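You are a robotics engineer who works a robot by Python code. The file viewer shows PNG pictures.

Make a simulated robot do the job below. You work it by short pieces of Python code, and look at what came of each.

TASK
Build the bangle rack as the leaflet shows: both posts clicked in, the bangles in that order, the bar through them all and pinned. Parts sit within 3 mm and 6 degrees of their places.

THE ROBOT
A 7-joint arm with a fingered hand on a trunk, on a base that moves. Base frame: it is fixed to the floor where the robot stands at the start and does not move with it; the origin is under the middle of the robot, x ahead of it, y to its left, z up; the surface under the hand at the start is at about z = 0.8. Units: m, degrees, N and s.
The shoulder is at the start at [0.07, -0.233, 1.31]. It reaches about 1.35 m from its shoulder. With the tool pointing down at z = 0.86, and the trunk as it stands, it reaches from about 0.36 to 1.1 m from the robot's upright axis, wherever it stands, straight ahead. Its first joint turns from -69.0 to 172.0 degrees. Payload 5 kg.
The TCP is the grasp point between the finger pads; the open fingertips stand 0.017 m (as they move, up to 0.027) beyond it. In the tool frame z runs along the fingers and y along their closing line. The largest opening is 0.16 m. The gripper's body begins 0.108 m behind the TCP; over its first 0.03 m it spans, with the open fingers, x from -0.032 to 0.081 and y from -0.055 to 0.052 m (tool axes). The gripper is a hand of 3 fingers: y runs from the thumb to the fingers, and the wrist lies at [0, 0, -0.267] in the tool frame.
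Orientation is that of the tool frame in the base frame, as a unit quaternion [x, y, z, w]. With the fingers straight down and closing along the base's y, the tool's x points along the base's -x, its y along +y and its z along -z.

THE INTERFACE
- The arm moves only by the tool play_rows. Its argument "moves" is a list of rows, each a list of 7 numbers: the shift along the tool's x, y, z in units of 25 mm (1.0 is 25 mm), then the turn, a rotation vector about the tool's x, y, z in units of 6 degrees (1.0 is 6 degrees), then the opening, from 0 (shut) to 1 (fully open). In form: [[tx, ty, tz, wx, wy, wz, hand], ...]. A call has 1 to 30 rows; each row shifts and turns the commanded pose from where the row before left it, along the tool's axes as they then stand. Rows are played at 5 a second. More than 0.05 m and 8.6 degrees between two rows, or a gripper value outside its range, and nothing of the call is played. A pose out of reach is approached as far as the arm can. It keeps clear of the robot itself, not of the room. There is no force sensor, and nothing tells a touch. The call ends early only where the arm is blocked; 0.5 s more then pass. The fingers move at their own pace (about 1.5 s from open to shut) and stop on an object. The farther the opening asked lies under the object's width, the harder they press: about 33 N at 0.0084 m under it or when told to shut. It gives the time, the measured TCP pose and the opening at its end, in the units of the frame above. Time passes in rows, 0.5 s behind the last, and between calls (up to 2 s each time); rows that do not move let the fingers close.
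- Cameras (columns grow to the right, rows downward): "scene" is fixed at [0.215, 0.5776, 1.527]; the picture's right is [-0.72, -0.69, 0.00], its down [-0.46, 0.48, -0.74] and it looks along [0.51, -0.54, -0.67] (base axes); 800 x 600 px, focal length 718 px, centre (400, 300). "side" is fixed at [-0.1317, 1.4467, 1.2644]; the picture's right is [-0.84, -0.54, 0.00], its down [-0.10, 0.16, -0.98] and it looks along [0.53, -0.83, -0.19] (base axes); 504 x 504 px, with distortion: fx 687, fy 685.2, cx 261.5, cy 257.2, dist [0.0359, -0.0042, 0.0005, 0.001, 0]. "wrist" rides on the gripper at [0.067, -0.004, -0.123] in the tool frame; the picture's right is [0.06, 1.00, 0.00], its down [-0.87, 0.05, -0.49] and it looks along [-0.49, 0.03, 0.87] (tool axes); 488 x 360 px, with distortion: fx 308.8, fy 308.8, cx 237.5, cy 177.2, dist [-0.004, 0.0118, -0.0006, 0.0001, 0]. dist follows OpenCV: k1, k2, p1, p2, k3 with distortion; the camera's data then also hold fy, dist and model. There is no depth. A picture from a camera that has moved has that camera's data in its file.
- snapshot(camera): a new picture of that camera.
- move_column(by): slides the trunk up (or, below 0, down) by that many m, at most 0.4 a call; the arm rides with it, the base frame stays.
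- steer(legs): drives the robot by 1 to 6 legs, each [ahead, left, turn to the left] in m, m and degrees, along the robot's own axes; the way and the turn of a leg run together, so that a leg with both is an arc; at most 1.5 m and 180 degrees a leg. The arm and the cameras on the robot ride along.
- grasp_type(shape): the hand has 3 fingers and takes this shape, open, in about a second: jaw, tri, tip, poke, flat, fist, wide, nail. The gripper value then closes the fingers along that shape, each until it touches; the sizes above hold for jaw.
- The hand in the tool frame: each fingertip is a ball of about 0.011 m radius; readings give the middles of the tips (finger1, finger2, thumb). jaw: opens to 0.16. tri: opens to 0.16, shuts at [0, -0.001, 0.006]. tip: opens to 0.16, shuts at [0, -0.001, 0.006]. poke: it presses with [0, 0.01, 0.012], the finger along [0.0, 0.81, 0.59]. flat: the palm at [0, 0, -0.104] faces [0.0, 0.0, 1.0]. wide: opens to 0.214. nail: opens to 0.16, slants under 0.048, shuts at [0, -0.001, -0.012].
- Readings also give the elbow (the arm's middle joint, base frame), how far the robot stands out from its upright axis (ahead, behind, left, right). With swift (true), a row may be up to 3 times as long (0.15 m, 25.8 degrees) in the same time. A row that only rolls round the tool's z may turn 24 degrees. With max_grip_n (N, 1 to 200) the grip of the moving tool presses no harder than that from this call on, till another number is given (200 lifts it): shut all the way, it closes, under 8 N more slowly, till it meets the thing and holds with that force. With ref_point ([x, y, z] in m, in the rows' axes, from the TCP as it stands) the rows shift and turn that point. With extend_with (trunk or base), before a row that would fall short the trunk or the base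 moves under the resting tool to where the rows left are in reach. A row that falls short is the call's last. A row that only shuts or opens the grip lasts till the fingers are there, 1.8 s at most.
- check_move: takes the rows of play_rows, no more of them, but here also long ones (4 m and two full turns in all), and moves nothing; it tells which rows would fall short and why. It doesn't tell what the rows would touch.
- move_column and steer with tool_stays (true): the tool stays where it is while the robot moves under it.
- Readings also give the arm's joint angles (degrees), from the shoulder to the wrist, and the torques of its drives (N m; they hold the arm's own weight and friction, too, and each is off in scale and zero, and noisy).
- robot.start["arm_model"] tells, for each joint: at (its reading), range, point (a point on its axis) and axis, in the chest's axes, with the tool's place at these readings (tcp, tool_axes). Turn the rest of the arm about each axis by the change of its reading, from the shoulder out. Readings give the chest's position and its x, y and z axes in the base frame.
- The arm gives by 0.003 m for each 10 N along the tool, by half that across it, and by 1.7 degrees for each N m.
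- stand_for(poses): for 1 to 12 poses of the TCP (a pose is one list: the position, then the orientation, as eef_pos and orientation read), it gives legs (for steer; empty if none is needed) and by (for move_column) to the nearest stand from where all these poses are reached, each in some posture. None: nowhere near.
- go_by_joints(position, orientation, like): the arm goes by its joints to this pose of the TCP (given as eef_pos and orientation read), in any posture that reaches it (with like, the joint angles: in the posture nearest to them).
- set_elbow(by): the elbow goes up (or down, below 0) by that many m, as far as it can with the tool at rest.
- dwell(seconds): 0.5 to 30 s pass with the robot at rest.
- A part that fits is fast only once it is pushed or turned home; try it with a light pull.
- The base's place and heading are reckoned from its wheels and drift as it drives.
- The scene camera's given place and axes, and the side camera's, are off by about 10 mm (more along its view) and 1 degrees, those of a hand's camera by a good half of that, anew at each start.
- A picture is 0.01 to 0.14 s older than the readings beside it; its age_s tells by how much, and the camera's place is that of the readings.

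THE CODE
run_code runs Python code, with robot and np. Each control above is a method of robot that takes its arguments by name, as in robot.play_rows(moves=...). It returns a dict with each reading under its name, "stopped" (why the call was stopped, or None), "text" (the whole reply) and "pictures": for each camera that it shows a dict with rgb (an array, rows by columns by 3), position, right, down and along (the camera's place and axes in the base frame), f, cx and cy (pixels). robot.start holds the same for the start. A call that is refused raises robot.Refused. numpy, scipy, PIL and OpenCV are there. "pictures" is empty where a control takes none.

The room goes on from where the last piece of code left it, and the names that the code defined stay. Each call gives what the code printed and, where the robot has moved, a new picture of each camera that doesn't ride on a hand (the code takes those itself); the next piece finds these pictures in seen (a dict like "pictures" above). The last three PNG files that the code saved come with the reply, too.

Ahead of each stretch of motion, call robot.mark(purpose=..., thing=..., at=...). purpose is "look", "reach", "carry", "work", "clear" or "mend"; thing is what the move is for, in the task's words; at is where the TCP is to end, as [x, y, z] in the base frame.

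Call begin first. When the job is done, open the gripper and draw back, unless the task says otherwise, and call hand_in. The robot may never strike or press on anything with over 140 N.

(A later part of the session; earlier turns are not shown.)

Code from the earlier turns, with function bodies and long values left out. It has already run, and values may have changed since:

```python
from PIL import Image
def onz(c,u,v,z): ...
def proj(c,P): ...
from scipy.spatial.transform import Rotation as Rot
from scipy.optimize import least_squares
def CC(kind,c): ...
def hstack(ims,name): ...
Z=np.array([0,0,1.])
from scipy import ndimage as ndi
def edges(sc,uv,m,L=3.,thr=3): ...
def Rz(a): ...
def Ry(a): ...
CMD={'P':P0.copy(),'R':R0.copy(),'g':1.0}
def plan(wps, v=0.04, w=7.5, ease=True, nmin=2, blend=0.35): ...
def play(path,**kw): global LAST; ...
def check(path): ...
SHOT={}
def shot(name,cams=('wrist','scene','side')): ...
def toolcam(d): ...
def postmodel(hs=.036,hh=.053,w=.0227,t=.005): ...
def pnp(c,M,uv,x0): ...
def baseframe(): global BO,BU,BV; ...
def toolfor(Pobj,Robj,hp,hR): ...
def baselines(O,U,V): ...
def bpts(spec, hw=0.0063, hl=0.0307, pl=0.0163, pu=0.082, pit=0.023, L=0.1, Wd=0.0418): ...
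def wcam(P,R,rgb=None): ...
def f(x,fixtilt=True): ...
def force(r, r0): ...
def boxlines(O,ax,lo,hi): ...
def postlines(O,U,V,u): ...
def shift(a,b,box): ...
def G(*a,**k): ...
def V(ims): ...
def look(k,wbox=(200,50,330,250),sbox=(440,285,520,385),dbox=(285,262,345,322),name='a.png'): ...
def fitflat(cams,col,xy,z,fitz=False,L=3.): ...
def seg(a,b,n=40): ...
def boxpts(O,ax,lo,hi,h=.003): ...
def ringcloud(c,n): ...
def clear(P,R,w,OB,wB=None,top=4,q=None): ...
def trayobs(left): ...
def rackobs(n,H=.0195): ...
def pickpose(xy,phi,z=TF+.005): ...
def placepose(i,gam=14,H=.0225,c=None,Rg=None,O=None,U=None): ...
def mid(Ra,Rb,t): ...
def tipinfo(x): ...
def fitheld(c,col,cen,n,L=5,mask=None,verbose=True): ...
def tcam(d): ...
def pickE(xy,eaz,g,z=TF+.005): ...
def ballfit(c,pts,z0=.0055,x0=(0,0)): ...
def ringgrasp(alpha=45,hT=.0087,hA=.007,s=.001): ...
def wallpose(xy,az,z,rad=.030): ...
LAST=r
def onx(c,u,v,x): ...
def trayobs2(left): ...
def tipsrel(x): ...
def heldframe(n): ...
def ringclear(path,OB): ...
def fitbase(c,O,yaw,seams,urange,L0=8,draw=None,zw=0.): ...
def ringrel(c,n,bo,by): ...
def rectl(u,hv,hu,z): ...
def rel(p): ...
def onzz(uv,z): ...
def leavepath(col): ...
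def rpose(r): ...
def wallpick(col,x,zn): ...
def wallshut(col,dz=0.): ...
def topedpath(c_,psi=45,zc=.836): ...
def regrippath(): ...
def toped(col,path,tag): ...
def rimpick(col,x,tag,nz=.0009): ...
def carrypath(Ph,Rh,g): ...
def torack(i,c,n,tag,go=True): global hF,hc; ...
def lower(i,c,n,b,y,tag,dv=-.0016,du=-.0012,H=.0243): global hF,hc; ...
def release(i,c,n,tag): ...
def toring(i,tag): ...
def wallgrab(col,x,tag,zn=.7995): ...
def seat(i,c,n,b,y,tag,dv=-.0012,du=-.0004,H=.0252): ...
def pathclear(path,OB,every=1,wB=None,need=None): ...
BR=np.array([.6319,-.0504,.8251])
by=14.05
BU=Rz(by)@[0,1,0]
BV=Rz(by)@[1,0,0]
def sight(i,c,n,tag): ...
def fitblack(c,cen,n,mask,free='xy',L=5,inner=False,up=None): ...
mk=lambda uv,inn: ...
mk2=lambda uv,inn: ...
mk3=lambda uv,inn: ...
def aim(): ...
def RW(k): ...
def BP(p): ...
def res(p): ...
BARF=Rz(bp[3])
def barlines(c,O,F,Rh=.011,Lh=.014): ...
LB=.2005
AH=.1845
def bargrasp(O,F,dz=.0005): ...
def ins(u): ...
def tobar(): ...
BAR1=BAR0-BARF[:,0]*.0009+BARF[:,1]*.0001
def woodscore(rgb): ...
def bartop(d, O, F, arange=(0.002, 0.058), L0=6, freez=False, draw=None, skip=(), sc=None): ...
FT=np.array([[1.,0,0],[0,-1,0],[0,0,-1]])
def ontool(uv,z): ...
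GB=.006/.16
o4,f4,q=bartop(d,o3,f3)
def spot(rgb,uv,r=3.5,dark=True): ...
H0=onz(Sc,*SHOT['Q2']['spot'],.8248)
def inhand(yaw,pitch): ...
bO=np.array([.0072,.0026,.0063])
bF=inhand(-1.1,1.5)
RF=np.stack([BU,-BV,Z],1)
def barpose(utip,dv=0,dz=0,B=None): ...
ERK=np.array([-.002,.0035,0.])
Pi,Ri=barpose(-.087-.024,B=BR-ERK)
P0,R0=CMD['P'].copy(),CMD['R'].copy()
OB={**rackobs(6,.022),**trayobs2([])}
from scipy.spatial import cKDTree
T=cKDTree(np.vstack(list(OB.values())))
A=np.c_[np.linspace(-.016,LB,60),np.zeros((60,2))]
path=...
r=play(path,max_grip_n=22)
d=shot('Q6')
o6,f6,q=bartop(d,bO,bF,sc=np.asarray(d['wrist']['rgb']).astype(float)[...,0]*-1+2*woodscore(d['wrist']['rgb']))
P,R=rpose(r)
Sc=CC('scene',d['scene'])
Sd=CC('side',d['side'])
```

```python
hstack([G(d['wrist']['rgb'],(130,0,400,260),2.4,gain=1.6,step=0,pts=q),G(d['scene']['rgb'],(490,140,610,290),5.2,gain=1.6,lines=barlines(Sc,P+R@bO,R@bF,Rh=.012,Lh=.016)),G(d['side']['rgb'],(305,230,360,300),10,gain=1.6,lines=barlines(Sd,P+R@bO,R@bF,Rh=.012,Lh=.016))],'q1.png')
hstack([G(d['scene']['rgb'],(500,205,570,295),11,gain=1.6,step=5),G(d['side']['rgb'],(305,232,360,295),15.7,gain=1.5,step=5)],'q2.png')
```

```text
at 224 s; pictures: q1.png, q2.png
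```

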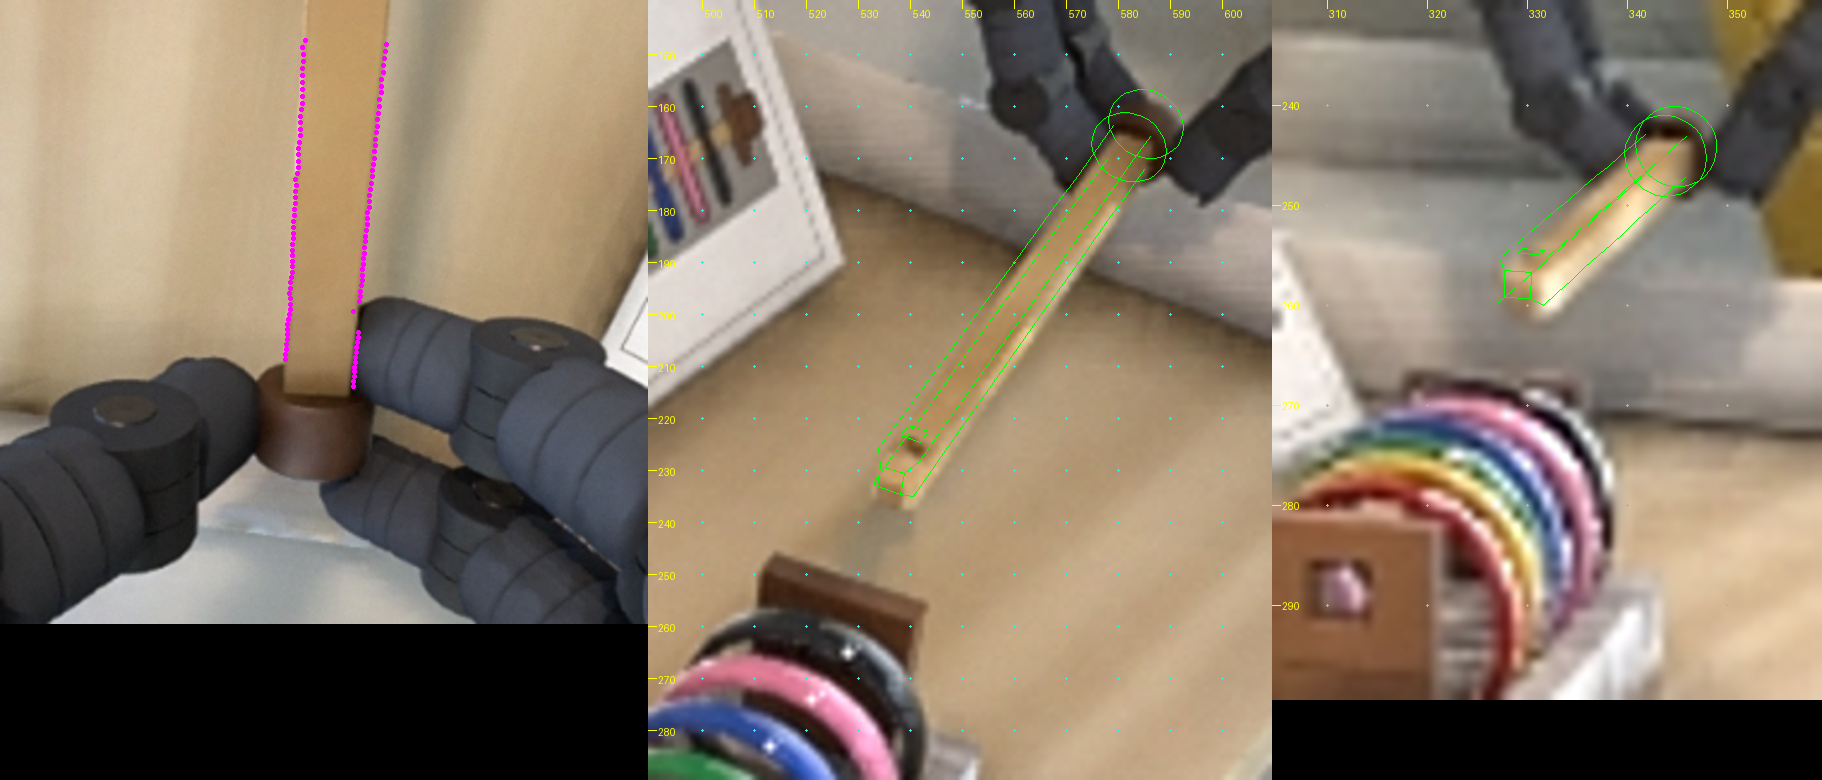

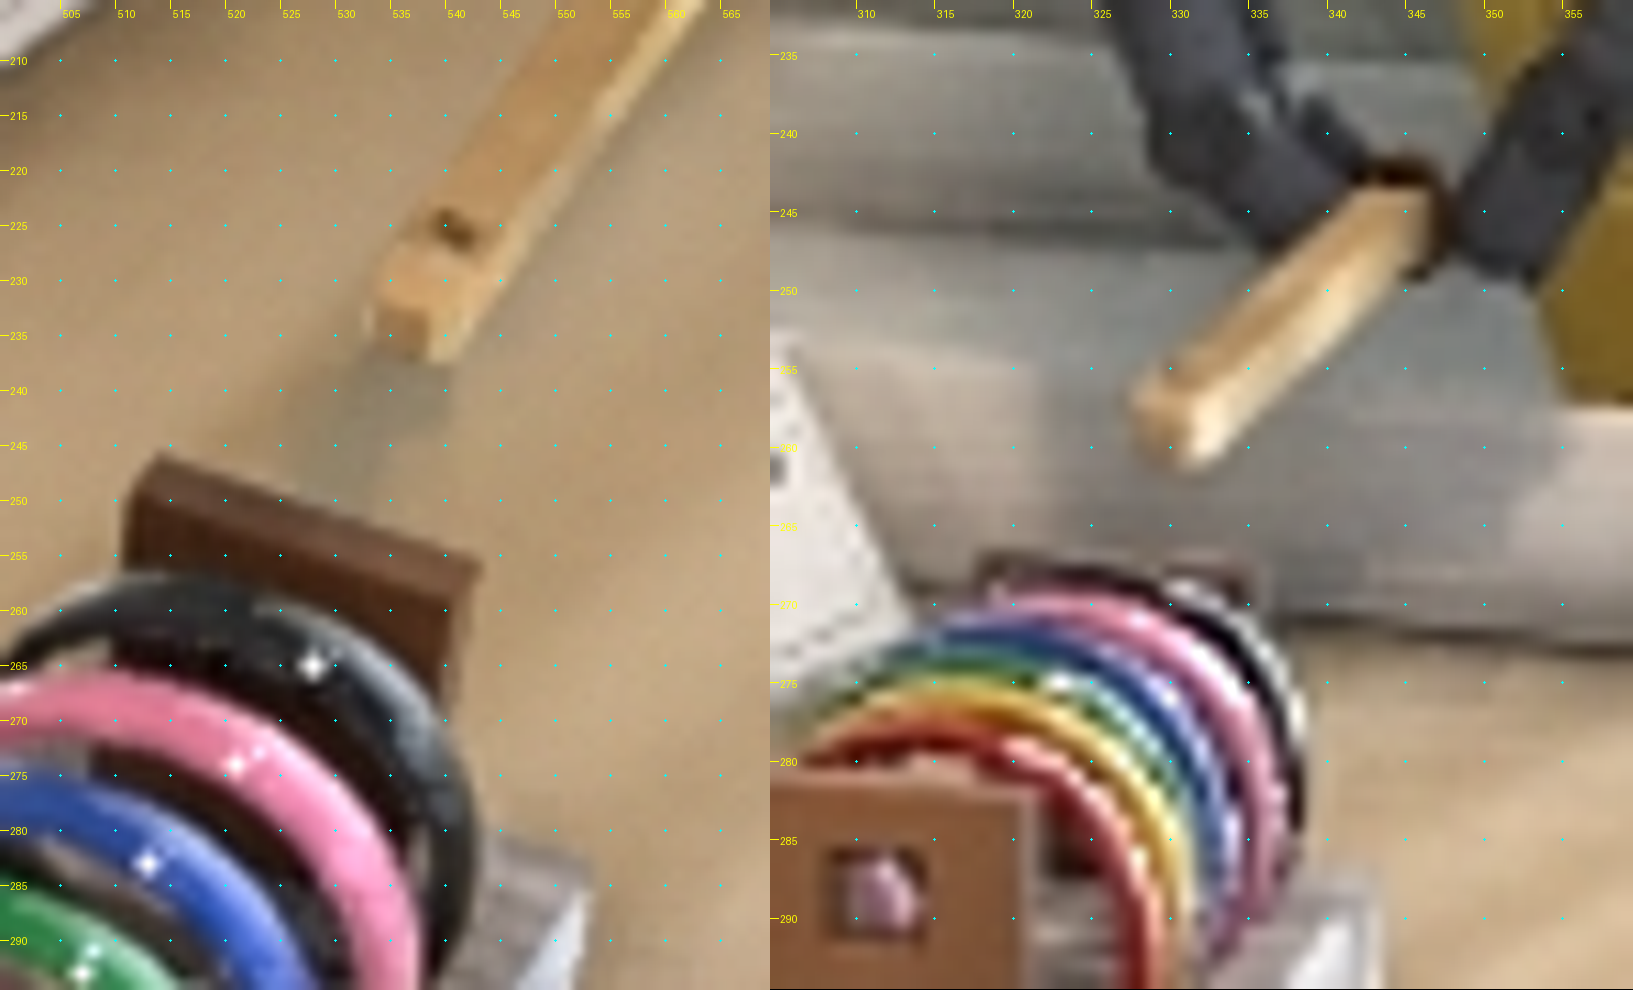

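```python
def bw(v,u,z): return BR+BV*v+BU*u+Z*z
def postl(c):
    out=[]
    for u in(-.082,.082):
        out.append(proj(c,np.array([bw(sv*.0227,u+su*.005,.053) for sv,su in((1,1),(1,-1),(-1,-1),(-1,1),(1,1))])))
        out.append(proj(c,np.array([bw(sv*.0065,u+.005,.0365+sz*.0065) for sv,sz in((1,1),(1,-1),(-1,-1),(-1,1),(1,1))])))
        out.append(proj(c,np.array([bw(sv*.0227,u+.005,z) for sv,z in((1,.053),(1,0),(-1,0),(-1,.053))])))
    return out
for nm,c_,pts in(('scene',Sc,[((.0227,-.087,.053),(514,245.7)),((-.0227,-.087,.053),(543.5,255.6)),((.0227,-.077,.053),(511.3,249.7)),((-.0227,-.077,.053),(541.2,259.7))]),('side',Sd,[((.0227,-.087,.053),(317.6,266.7)),((-.0227,-.087,.053),(335.6,267.6)),((-.0227,.087,.053),(320.7,282.7)),((0,.087,.0365),(311.5,288.5))])):
    print(nm,[ (np.array(uv)-proj(c_,bw(*m))[0]).round(2).tolist() for m,uv in pts])
O_,F_=P+R@bO,R@bF
print('scene spot',spot(d['scene']['rgb'],(540.7,225.4),r=2.8)-proj(Sc,O_+F_@[AH,0,.006])[0],'tip',np.array([536.1,234.6])-proj(Sc,O_+F_@[LB,0,0])[0])
print('side tip',np.array([329.6,258.8])-proj(Sd,O_+F_@[LB,0,0])[0])
print('model tip (v,u,z)',((O_+F_@[LB,0,0]-BR)@Rz(by)*1e3).round(1),'head',((O_-BR)@Rz(by)*1e3).round(1))
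for nm,c_ in(('scene',Sc),('side',Sd)):
    p=O_+F_@[LB,0,0];print(nm,'px per mm v,u,z',[(proj(c_,p+e*1e-3)-proj(c_,p))[0].round(2).tolist() for e in(BV,BU,Z)])
hstack([G(d['scene']['rgb'],(450,235,555,365),7,gain=1.6,step=0,lines=postl(Sc)),G(d['side']['rgb'],(295,260,345,312),17.5,gain=1.5,step=0,lines=postl(Sd))],'q1.png')
hstack([G(d['scene']['rgb'],(568,152,598,182),28,gain=2,step=5,lines=barlines(Sc,O_,F_,Rh=.012,Lh=.016)),G(d['side']['rgb'],(335,236,355,256),42,gain=1.5,step=5,lines=barlines(Sd,O_,F_,Rh=.012,Lh=.016))],'q2.png')
```

```text
scene [[1.19, -0.75], [1.38, -0.46], [1.22, -0.45], [1.66, -0.18]]
side [[-0.4, 0.26], [0.51, 0.17], [0.8, 0.36], [1.0, 0.02]]
scene spot [0.0847 2.4616] tip [0.1256 2.497 ]
side tip [0.5888 0.7598]
model tip (v,u,z) [  -1.2 -111.1   72.1] head [  -1.3 -311.6   71.7]
scene px per mm v,u,z [[-0.65, -0.2], [-0.26, 0.36], [0.09, -0.56]]
side px per mm v,u,z [[-0.37, -0.02], [-0.08, 0.07], [0.0, -0.37]]
at 224 s; pictures: q1.png, q2.png
```

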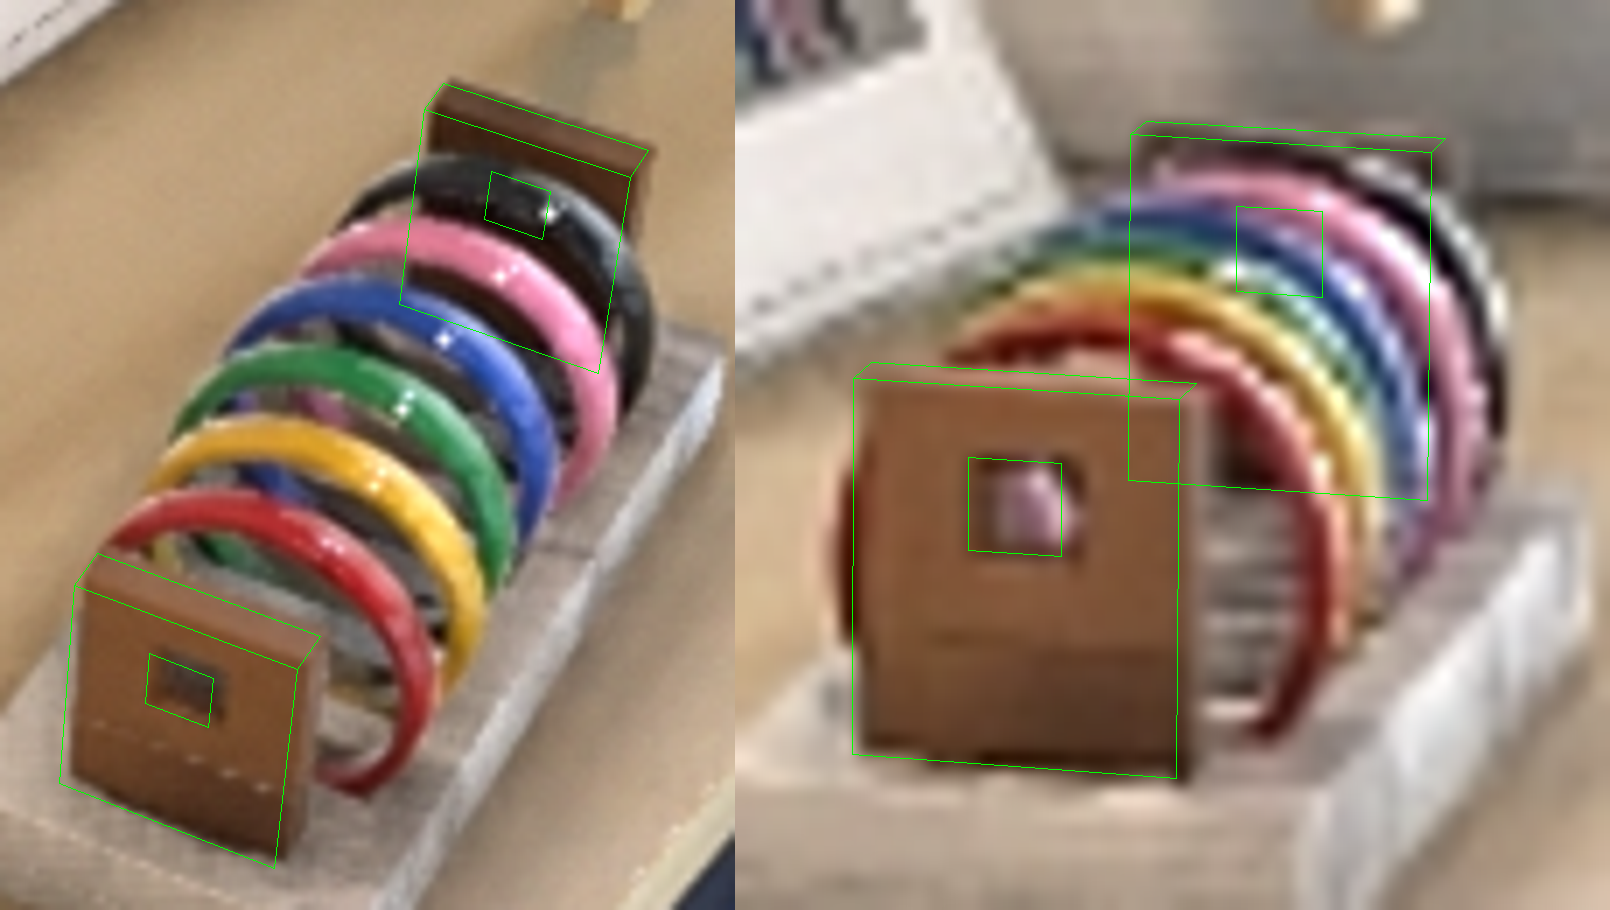

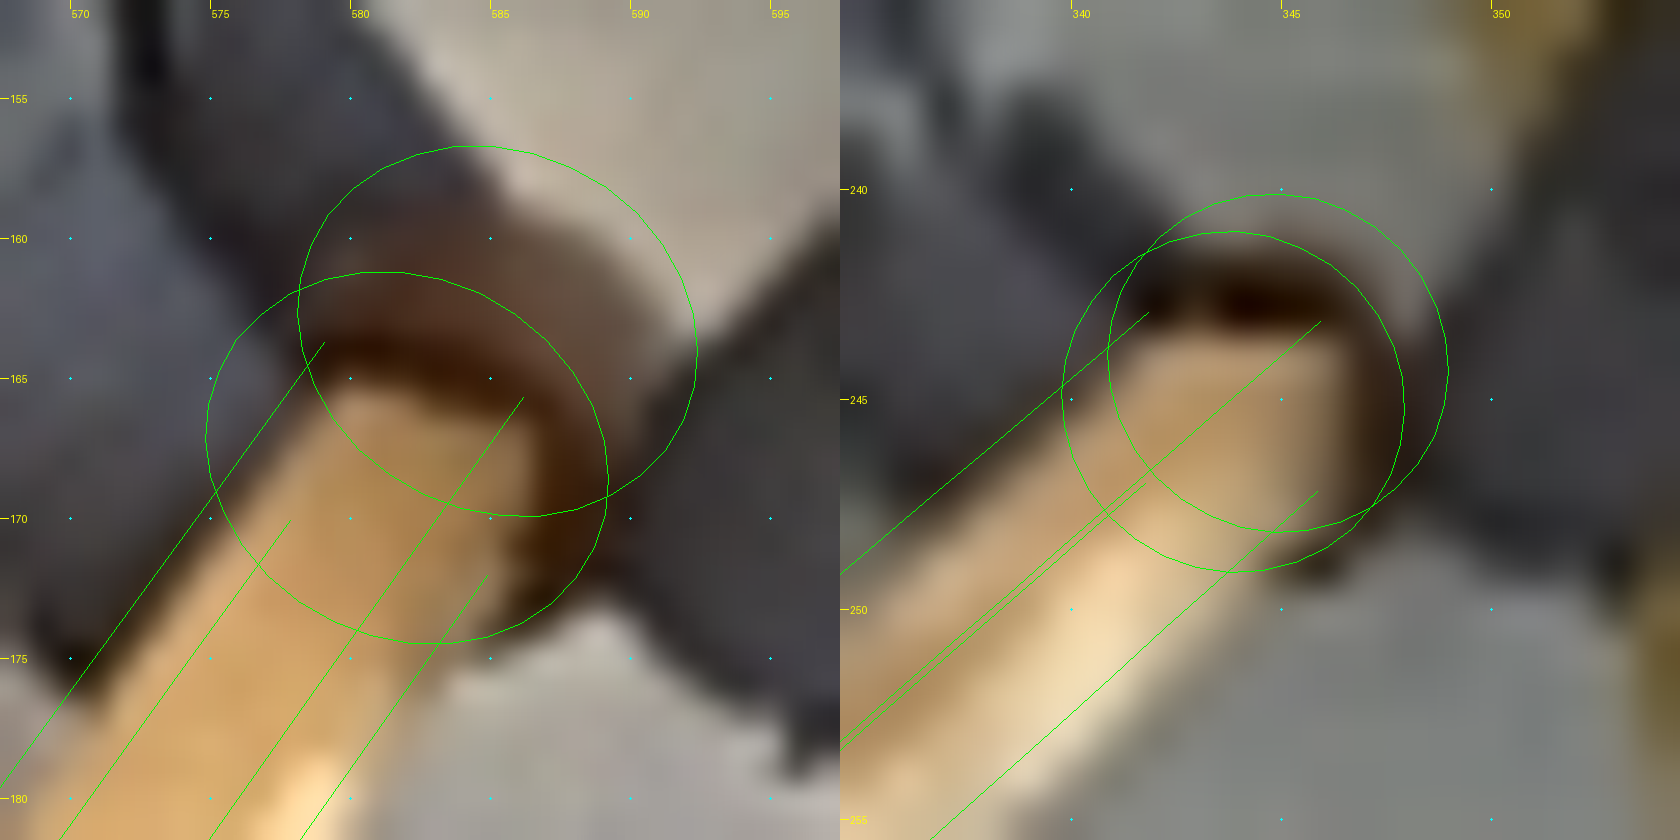

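```python
import cv2
def faces_box(lo,hi):
    out=[]
    for ax in range(3):
        for s,val in((-1,lo[ax]),(1,hi[ax])):
            i,j=[k for k in range(3) if k!=ax];Q=[]
            for a,b in((lo[i],lo[j]),(hi[i],lo[j]),(hi[i],hi[j]),(lo[i],hi[j])):
                p=np.zeros(3);p[ax]=val;p[i]=a;p[j]=b;Q.append(p)
            n=np.zeros(3);n[ax]=s;out.append((np.array(Q),n))
    return out
def barfaces(a0=0.):
    w,tl,tw=.006,.0042,.0036;a1=LB-tl
    out=[f for f in faces_box([a0,-w,-w],[a1,w,w]) if f[1][0]==0]
    sq=[(1,1),(1,-1),(-1,-1),(-1,1)]
    for k in range(4):
        p,q_=sq[k],sq[(k+1)%4];n=np.array([.5,(p[0]+q_[0])/2,(p[1]+q_[1])/2])
        out.append((np.array([[a1,p[0]*w,p[1]*w],[a1,q_[0]*w,q_[1]*w],[LB,q_[0]*tw,q_[1]*tw],[LB,p[0]*tw,p[1]*tw]]),n))
    out.append((np.array([[LB,s_*tw,t_*tw] for s_,t_ in sq]),np.array([1.,0,0])))
    return out
def renderfit(c,bg,faces,O,F,box,x0=(0,0),sig=.6,decals=(),wmask=None,ret=False):
    S=8;x1,y1,x2,y2=box;img=np.asarray(c['rgb']).astype(float)[y1:y2,x1:x2];B=np.asarray(bg).astype(float)[y1:y2,x1:x2]
    Ms=[]
    def draw(Q):
        uv=(proj(c,Q@F.T+O)-[x1,y1]+.5)*S-.5+4*S;m=np.zeros(((y2-y1+8)*S,(x2-x1+8)*S),np.uint8)
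        cv2.fillConvexPoly(m,np.round(uv*16).astype(np.int32),255,cv2.LINE_8,4);return m>0
    for Q,n in faces:
        if (F@n)@(c['position']-(Q.mean(0)@F.T+O))>0: Ms.append(draw(Q))
    for Q in decals: Ms.append(draw(Q))
    for i in range(len(Ms)):
        for j in range(i+1,len(Ms)): Ms[i]=Ms[i]&~Ms[j]
    Ms=[ndi.gaussian_filter(m.astype(float),sig*S) for m in Ms]
    yy,xx=np.mgrid[0:y2-y1,0:x2-x1]
    W=np.ones(yy.shape) if wmask is None else wmask(xx+x1,yy+y1)*1.
    def model(x):
        A=np.stack([ndi.map_coordinates(m,[(yy-x[1]+4.5)*S-.5,(xx-x[0]+4.5)*S-.5],order=1) for m in Ms],-1);al=A.sum(-1);out=np.zeros_like(img)
        for ch in range(3):
            D=np.concatenate([A,((1-al)*B[...,ch])[...,None],((1-al))[...,None]*5],-1).reshape(-1,len(Ms)+2)
            w=W.ravel()[:,None];co=np.linalg.lstsq(D*w,img[...,ch].ravel()*w[:,0],rcond=1e-4)[0];out[...,ch]=(D@co).reshape(yy.shape)
        return out
    s=least_squares(lambda x:((model(x)-img)*W[...,None]).ravel(),np.array(x0,float),diff_step=None,x_scale=1,loss='soft_l1',f_scale=6,jac='3-point',method='trf',max_nfev=30)
    if ret: return s.x,np.hstack([img,model(s.x)]).clip(0,255).astype(np.uint8)
    return s.x
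bgS,bgD=SHOT['Q1']['scene']['rgb'],SHOT['Q1']['side']['rgb']
HOLE=np.array([[AH+s_*.003,t_*.003,.006] for s_,t_ in((1,1),(1,-1),(-1,-1),(-1,1))])
ims=[]
x,im=renderfit(Sd,bgD,barfaces(),O_,F_,(324,251,338,264),(.5,.7),ret=True);print('side tip',x);ims.append(im)
x,im=renderfit(Sd,bgD,barfaces(),O_,F_,(333,247,343,256),(.3,.5),ret=True,wmask=lambda x,y:(y-247)>(339-x)*.3);print('side mid',x,'across',(x[0]*.66+x[1]*.75).round(2));ims.append(im)
x,im=renderfit(Sc,bgS,barfaces(),O_,F_,(528,216,552,239),(.1,2.5),decals=[HOLE],ret=True);print('scene tip',x);ims.append(im)
hstack([Image.fromarray(i).resize((i.shape[1]*18,i.shape[0]*18),Image.NEAREST) for i in ims],'q1.png')
# posts: top edges in the side picture taken before the bangles went in
for k in('R1','N1','Q6'):
    g=np.asarray(SHOT[k]['side']['rgb']).astype(float).mean(2);c_=CC('side',SHOT[k]['side'])
    for nm,u in(('N',-.087),('P',.077)):
        uv=proj(c_,np.array([bw(v,u,.053) for v in np.linspace(-.019,.019,30)]));q_,ok=edges(-g,uv,np.tile([0,-1.],(30,1)),L=2,thr=2);print(k,nm,'top edge dy',np.median((q_-uv)[ok,1]).round(2),ok.sum(),end=' | ')
    for sv in(1,-1):
        uv=proj(c_,np.array([bw(sv*.0227,-.082+sv*.005,z) for z in np.linspace(.03,.05,20)]));q_,ok=edges(-g,uv,np.tile([-sv*1.,0],(20,1)),L=2,thr=2);print('side dx',np.median((q_-uv)[ok,0]).round(2) if ok.any() else None,end=' ')
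    print()
```

```text
side tip [0.7611 0.8996]
side mid [0.9456 0.4375] across 0.95
scene tip [0.0624 2.4609]
R1 N top edge dy 0.22 30 | R1 P top edge dy 0.59 30 | side dx 0.45 side dx -0.03 
N1 N top edge dy 0.66 30 | N1 P top edge dy 0.64 30 | side dx 0.45 side dx -0.26 
Q6 N top edge dy 0.56 30 | Q6 P top edge dy 1.02 30 | side dx -0.16 side dx 0.01
at 224 s; pictures: q1.png
```

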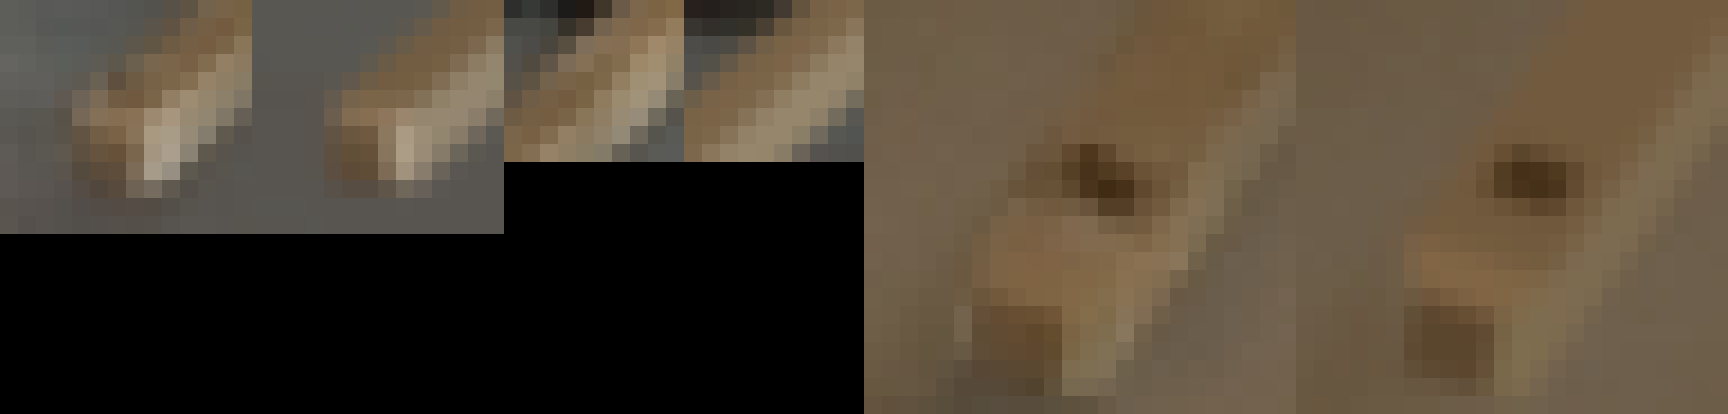

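```python
LB=.2015;AH=.1855
bF=inhand(-1.0,1.85)
spot6=spot(SHOT['Q6']['scene']['rgb'],(540.7,225.4),r=2.8);tip6=np.array([-.0017,-.1066,.0703]);head6=np.array([-.0016,-.3085,.0714])
# command = present command + wanted change of the head's place
Hc=CMD['P']+CMD['R']@bO
def cmdhead(dv,du,dz,dyaw=0.,dpitch=0.):
    # shift the bar's head by (dv,du,dz), turn the bar about it: yaw>0 tip to -v, pitch>0 tip up
    Hc=CMD['P']+CMD['R']@bO+BV*dv+BU*du+Z*dz
    R=Rz(dyaw)@Rot.from_rotvec(BV*np.radians(dpitch)).as_matrix()@CMD['R'];return Hc-R@bO,R
Pn,Rn=cmdhead(.0014,.002,.0368-.0714,0,.33)
print((Rn@bF[:,0])@Rz(by),(CMD['R']@bF[:,0])@Rz(by))
r=play(plan([(Pn,Rn,GB)],v=.011),max_grip_n=22)
def barreport(tag):
    d=shot(tag);P,R=rpose(LAST);O_,F_=P+R@bO,R@bF;Sc=CC('scene',d['scene'])
    print('by readings: head',((O_-BR)@Rz(by)*1e3).round(1),'tip',((O_+F_@[LB,0,0]-BR)@Rz(by)*1e3).round(1))
    return d,O_,F_,Sc
d,O_,F_,Sc=barreport('Q7')
s0=proj(Sc,bw(*(tip6+[0,AH-LB,.006])))[0];s1=proj(Sc,bw(0,tip6[1]+.002+AH-LB,.0368+.006))[0]+spot6-s0
s7=spot(d['scene']['rgb'],s1,r=2.8);print('spot expected',s1,'seen',s7,s7-s1)
hstack([G(d['scene']['rgb'],(500,165,600,290),7.5,gain=1.6,step=10,pts=[s1]),G(d['side']['rgb'],(305,240,360,300),15,gain=1.5,step=5,lines=barlines(CC('side',d['side']),O_,F_,Rh=.012,Lh=.016))],'q2.png')
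```

```text
[ 0.0017  1.     -0.0003] [ 0.0017  1.     -0.0061]
t 226.4 stopped None pos [ 0.7077 -0.3571  0.8683] err mm [-1.8  4.5  0.2] rot err [ 0.12 -0.64 -0.05] w 0.0136
  q [109.6, 70.4, -124.6, 108.9, -71.5, 2.1, 113.7] tq [35.51, -11.57, 21.07, -2.41, -0.15, 0.18, 0.01] tips [[0.015, 0.0159, 0.0055], [-0.0159, 0.0159, 0.0062], [-0.0003, -0.0178, 0.0046]] elbow [0.3505, -0.5676, 1.3603] chest [0.0733, 0.1769, 1.3079]
by readings: head [   1.9 -308.6   37.2] tip [   2.4 -107.1   37. ]
spot expected [536.2302 244.1571] seen [535.9536 244.1487] [-0.2766 -0.0085]
at 226 s; pictures: scene, side, q2.png
```

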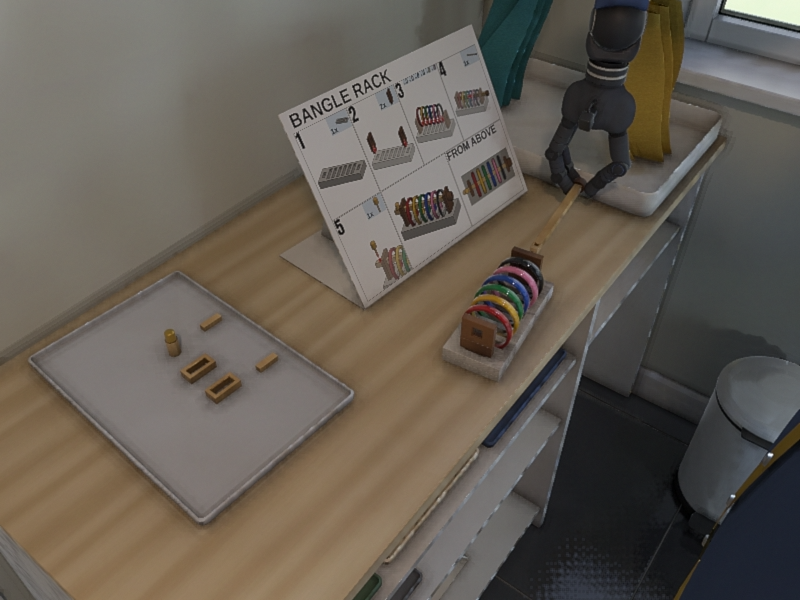

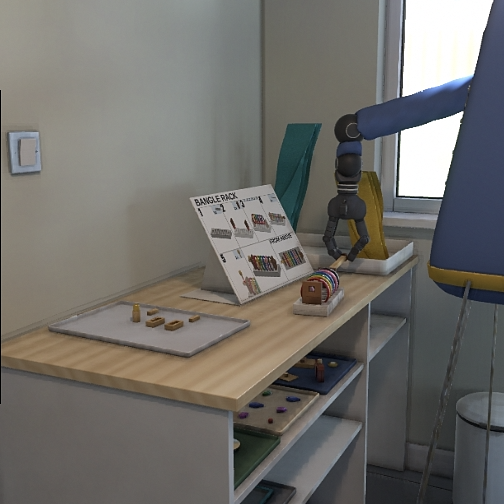

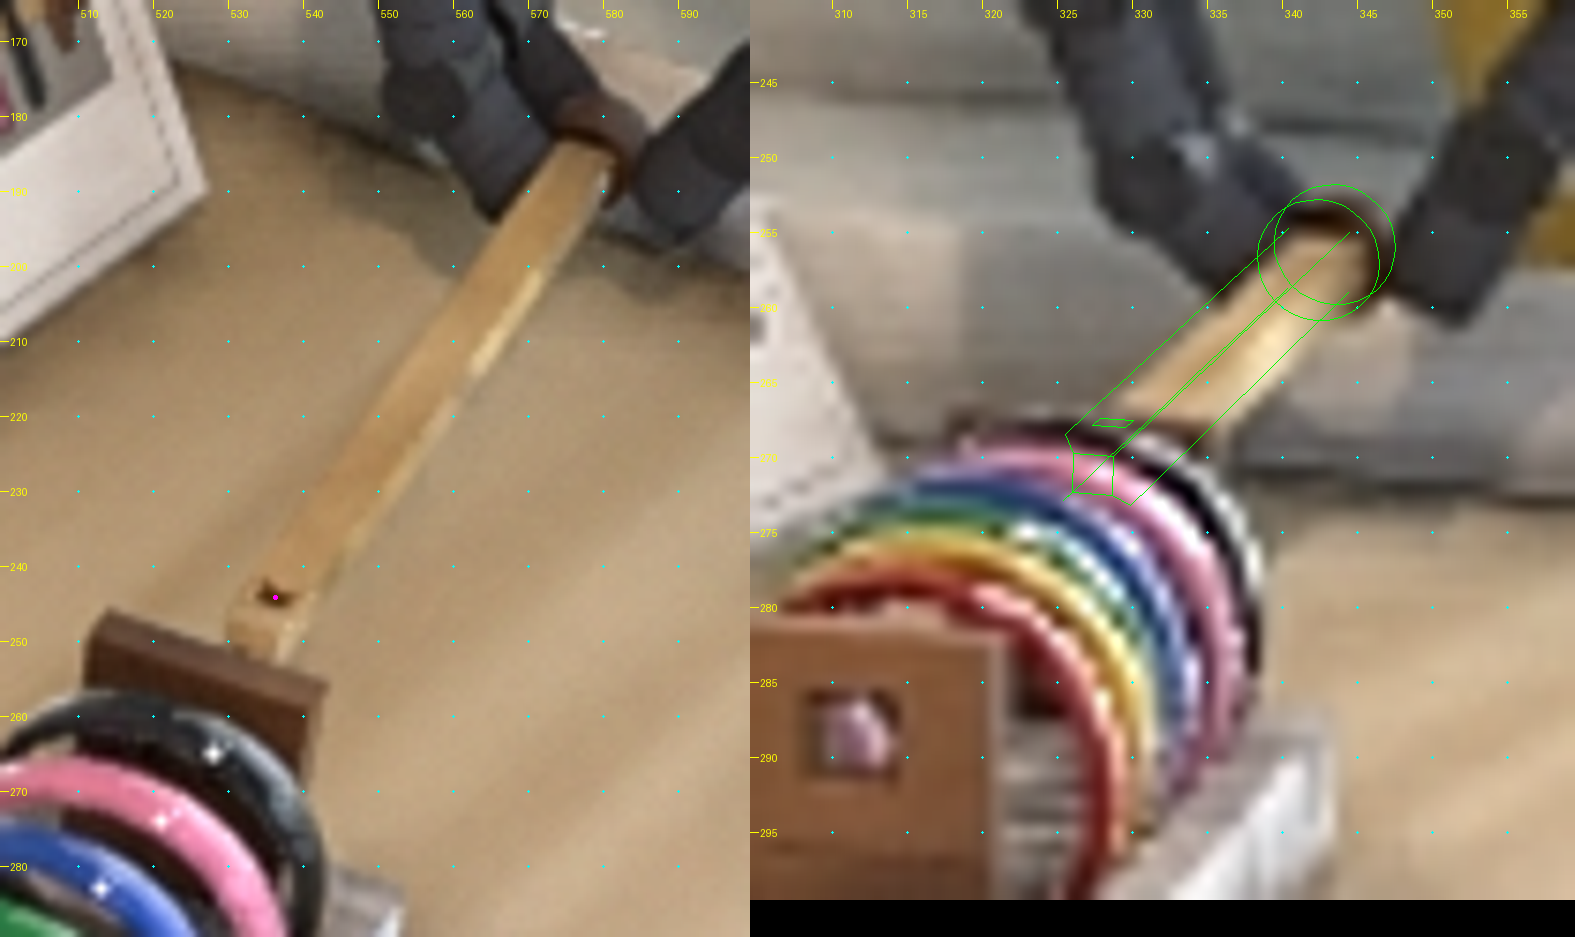

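```python
def postshift(k0,k1):
    out=[]
    for box in((506,240,548,262),(458,312,500,358)):
        a=np.asarray(SHOT[k0]['scene']['rgb']).astype(np.float32).mean(2);b_=np.asarray(SHOT[k1]['scene']['rgb']).astype(np.float32).mean(2)
        x1,y1,x2,y2=box;yy,xx=np.mgrid[y1:y2,x1:x2];a=ndi.gaussian_filter(a,.7);b_=ndi.gaussian_filter(b_,.7)
        def r(x): return (ndi.map_coordinates(b_,[yy+x[1],xx+x[0]],order=3)*x[2]-a[y1:y2,x1:x2]).ravel()
        out.append(least_squares(r,[0,0,1.],loss='cauchy',f_scale=3,jac='3-point').x[:2].round(2))
    print('post N, post P moved px',out)
Pn,Rn=cmdhead(-.0003,.036,0)
robot.mark(purpose='work',thing='bar',at=(CMD['P']+BU*.197).tolist())
r=play(plan([(Pn,Rn,GB)],v=.006),max_grip_n=22)
d,O_,F_,Sc=barreport('Q8');postshift('Q7','Q8');print('force',force(r,SHOT['Q7']['r']))
_=bartop(d,bO,bF,sc=np.asarray(d['wrist']['rgb']).astype(float)[...,0]*-1+2*woodscore(d['wrist']['rgb']))
hstack([G(SHOT[k]['scene']['rgb'],(490,215,570,300),11,gain=1.8,step=10) for k in('Q7','Q8')],'q2.png')
```

```text
t 228.4 stopped None pos [ 0.6971 -0.3204  0.8671] err mm [-3.4  6.3 -1. ] rot err [ 0.12 -0.64 -0.05] w 0.0136
  q [109.7, 68.9, -125.2, 112.5, -70.7, 1.2, 118.5] tq [35.32, -11.68, 21.21, -2.85, -0.25, 0.41, -0.04] tips [[0.015, 0.0159, 0.0055], [-0.0159, 0.0159, 0.0062], [-0.0003, -0.0178, 0.0046]] elbow [0.3638, -0.5643, 1.3663] chest [0.0734, 0.177, 1.3074]
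by readings: head [   0.5 -270.4   36. ] tip [  1.  -68.9  35.8]
post N, post P moved px [array([0.02, 0.01]), array([ 0.  , -0.01])]
force [ 0.5 -0.1 -0.6]
bar in tool [7.2  2.33 6.3 ] yaw -0.72 med 0.52 111
at 228 s; pictures: scene, side, q2.png
```

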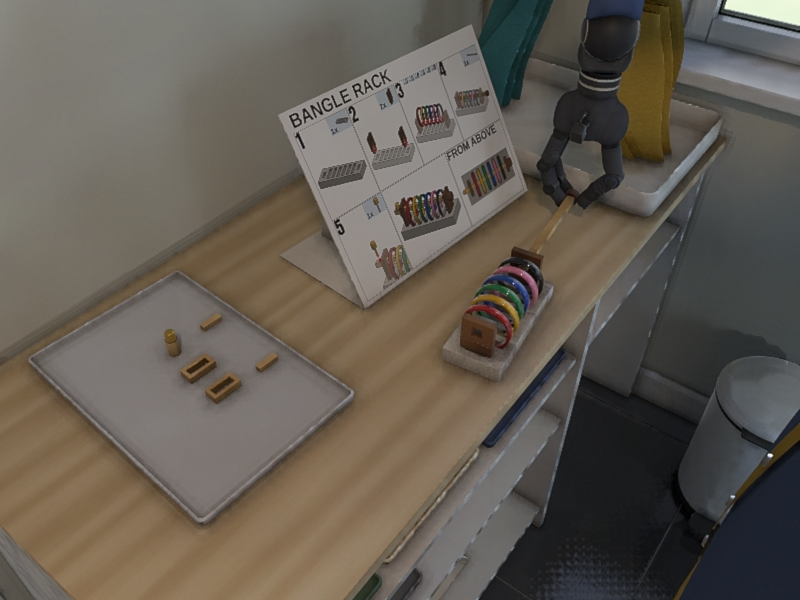

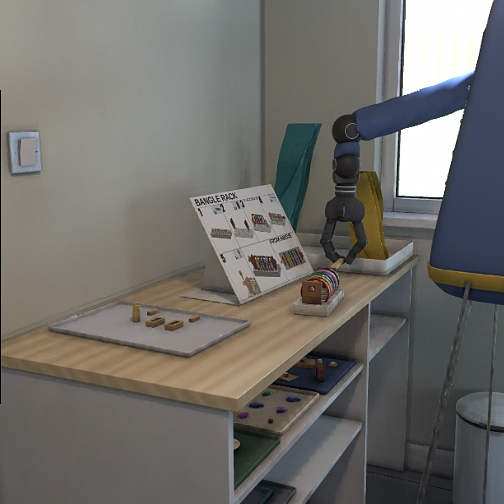

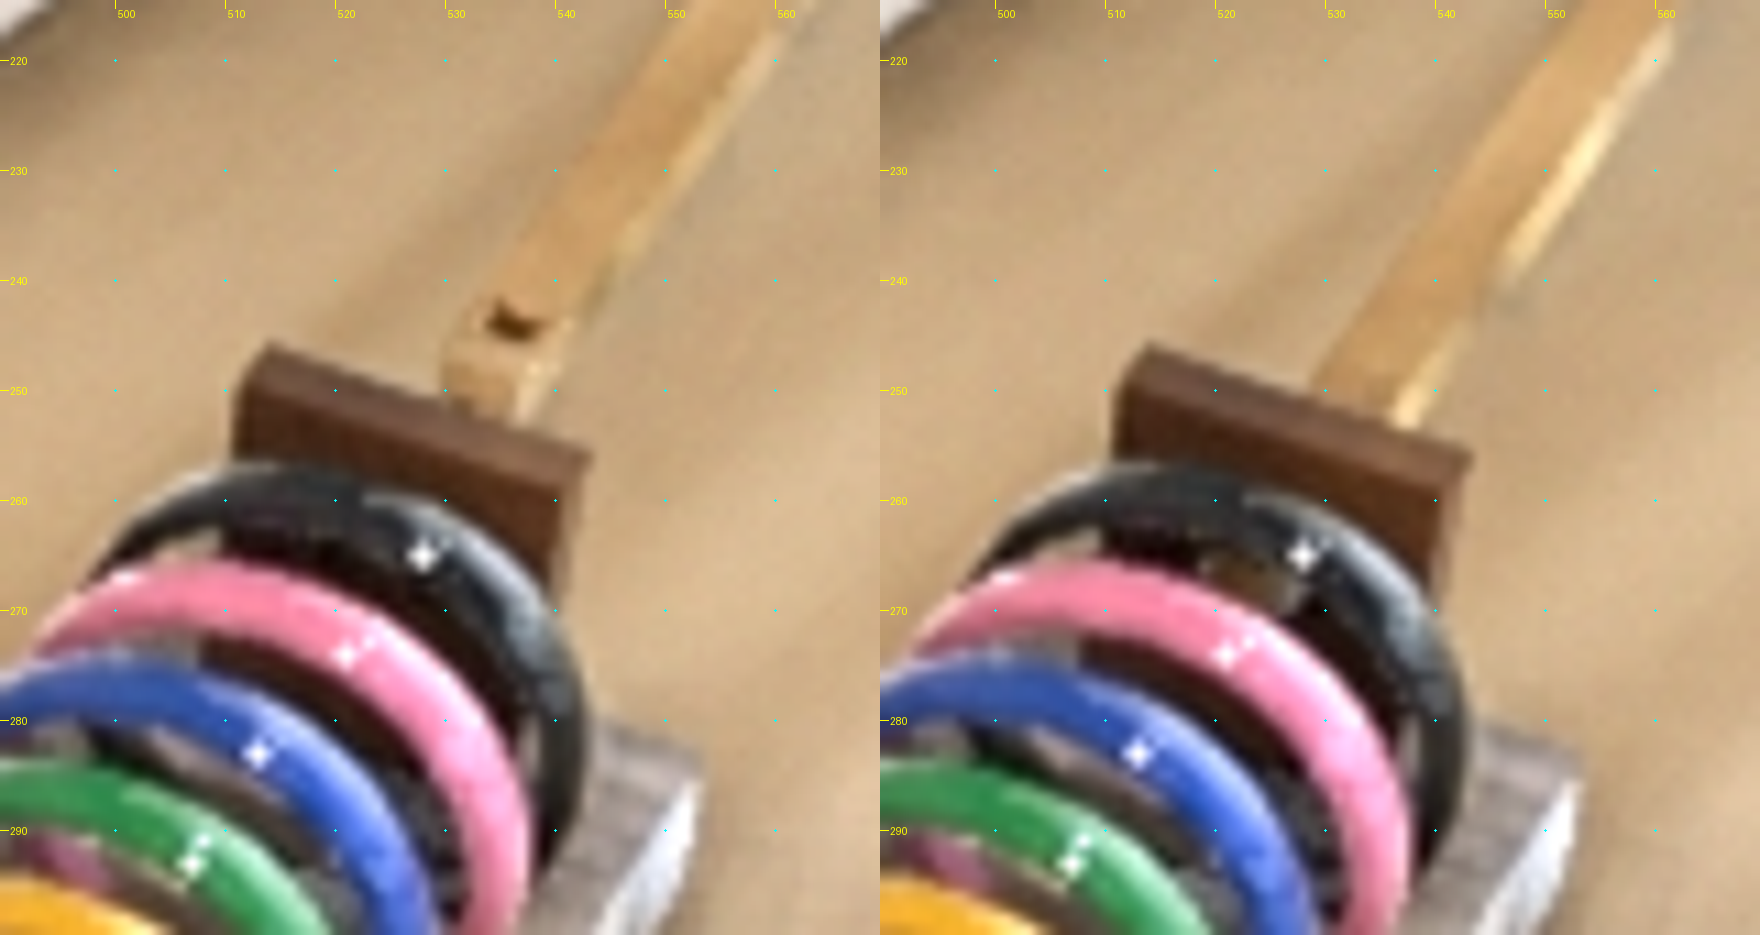

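```python
Pn,Rn=cmdhead(0,.128,.0004)
r=play(plan([(Pn,Rn,GB)],v=.009),max_grip_n=22)
d,O_,F_,Sc=barreport('Q9');postshift('Q7','Q9');print('force',force(r,SHOT['Q8']['r']))
W_=RW('Q9')
hstack([G(d['wrist']['rgb'],(140,0,380,240),3.8,gain=1.8,step=0,lines=postl(W_)[:3]+barlines(W_,O_,F_,Rh=.012,Lh=.016)),G(d['scene']['rgb'],(455,225,565,350),7.3,gain=1.8,step=10)],'q2.png')
```

```text
t 232.1 stopped None pos [ 0.6652 -0.1962  0.8689] err mm [-4.2  6.4  0.4] rot err [ 0.41 -0.28 -0.04] w 0.0136
  q [105.9, 61.8, -122.0, 122.3, -69.3, -2.1, 135.0] tq [37.58, -6.8, 18.45, -0.35, -0.36, 0.51, -0.24] tips [[0.015, 0.0159, 0.0055], [-0.0159, 0.0159, 0.0062], [-0.0003, -0.0178, 0.0046]] elbow [0.4237, -0.531, 1.3724] chest [0.0733, 0.1779, 1.3138]
by readings: head [  -0.3 -142.1   37.8] tip [ 0.2 59.4 38.9]
post N, post P moved px [array([0.22, 0.09]), array([-0.01, -0.03])]
force [1.6 0.3 2.1]
at 232 s; pictures: scene, side, q2.png
```

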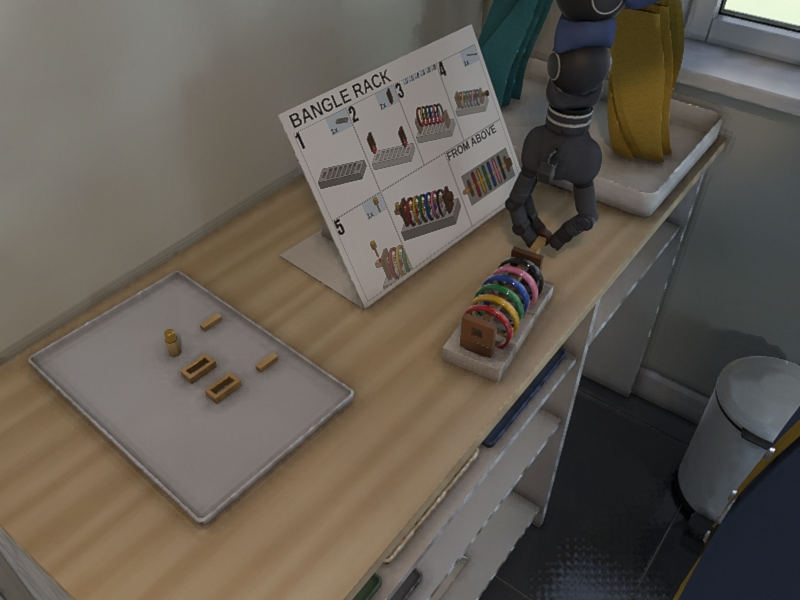

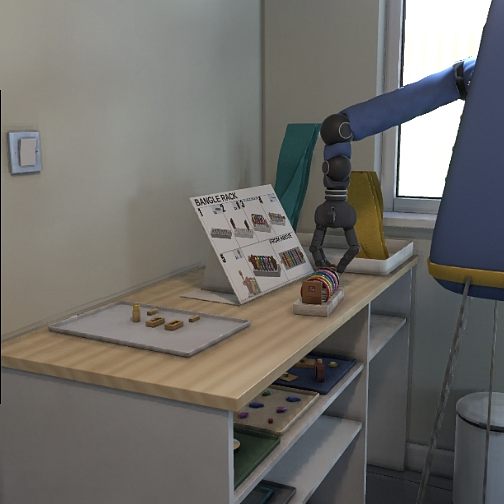

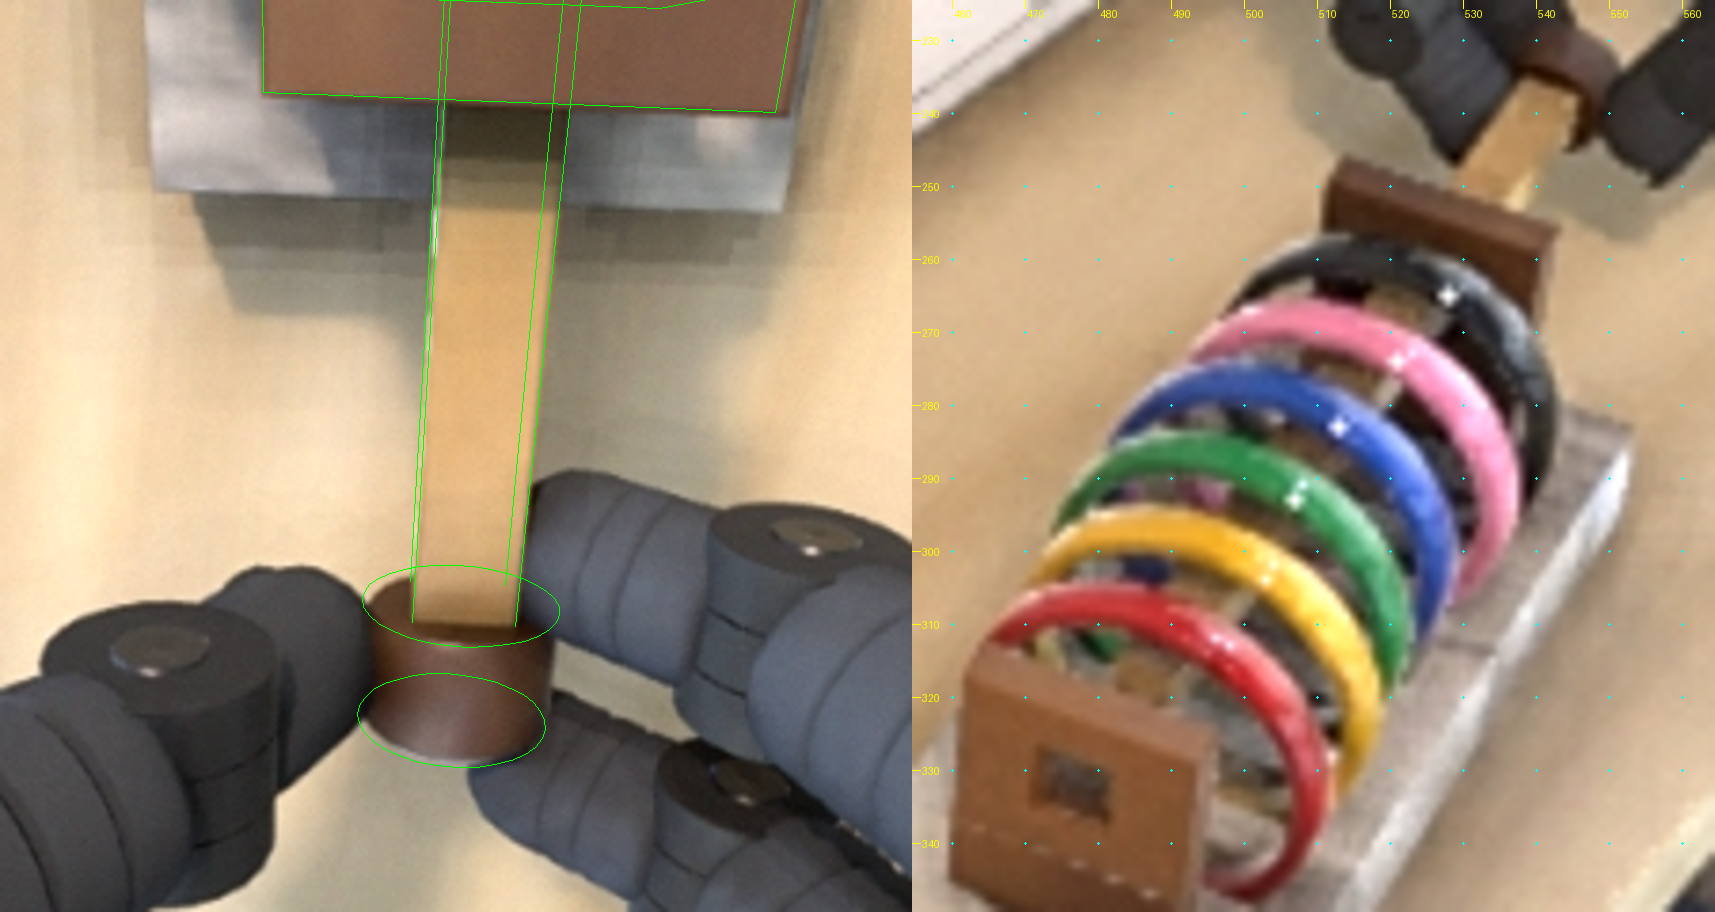

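```python
def shifted(L,dx,dy): return [l+[dx,dy] for l in L]
ideal=barlines(Sc,bw(0,-.142,.0365),RF,Rh=.012,Lh=.016)
hstack([G(d['scene']['rgb'],(462,285,522,345),15,gain=2.3,step=5),G(d['scene']['rgb'],(462,285,522,345),15,gain=2.3,step=0,lines=shifted(ideal+postl(Sc)[3:],1.3,-.9))],'q1.png')
Sd=CC('side',d['side'])
hstack([G(SHOT[k]['side']['rgb'],(300,277,326,300),26,gain=2,step=5,lines=L) for k,L in(('Q8',None),('Q9',None),('Q9',shifted(barlines(Sd,bw(0,-.142,.0365),RF)[4:5]+postl(Sd)[3:5],.8,.4)))],'q2.png')
o9,f9,q=bartop(d,bO,bF,arange=(.002,.04),sc=woodscore(d['wrist']['rgb']))
p=bw(0,.05,.04);print('scene px per mm v,u,z',[(proj(Sc,p+e*1e-3)-proj(Sc,p))[0].round(2).tolist() for e in(BV,BU,Z)])
```

```text
bar in tool [7.2  2.74 6.3 ] yaw -1.28 med 0.27 119
scene px per mm v,u,z [[-0.68, -0.25], [-0.31, 0.45], [0.06, -0.54]]
at 232 s; pictures: q1.png
```

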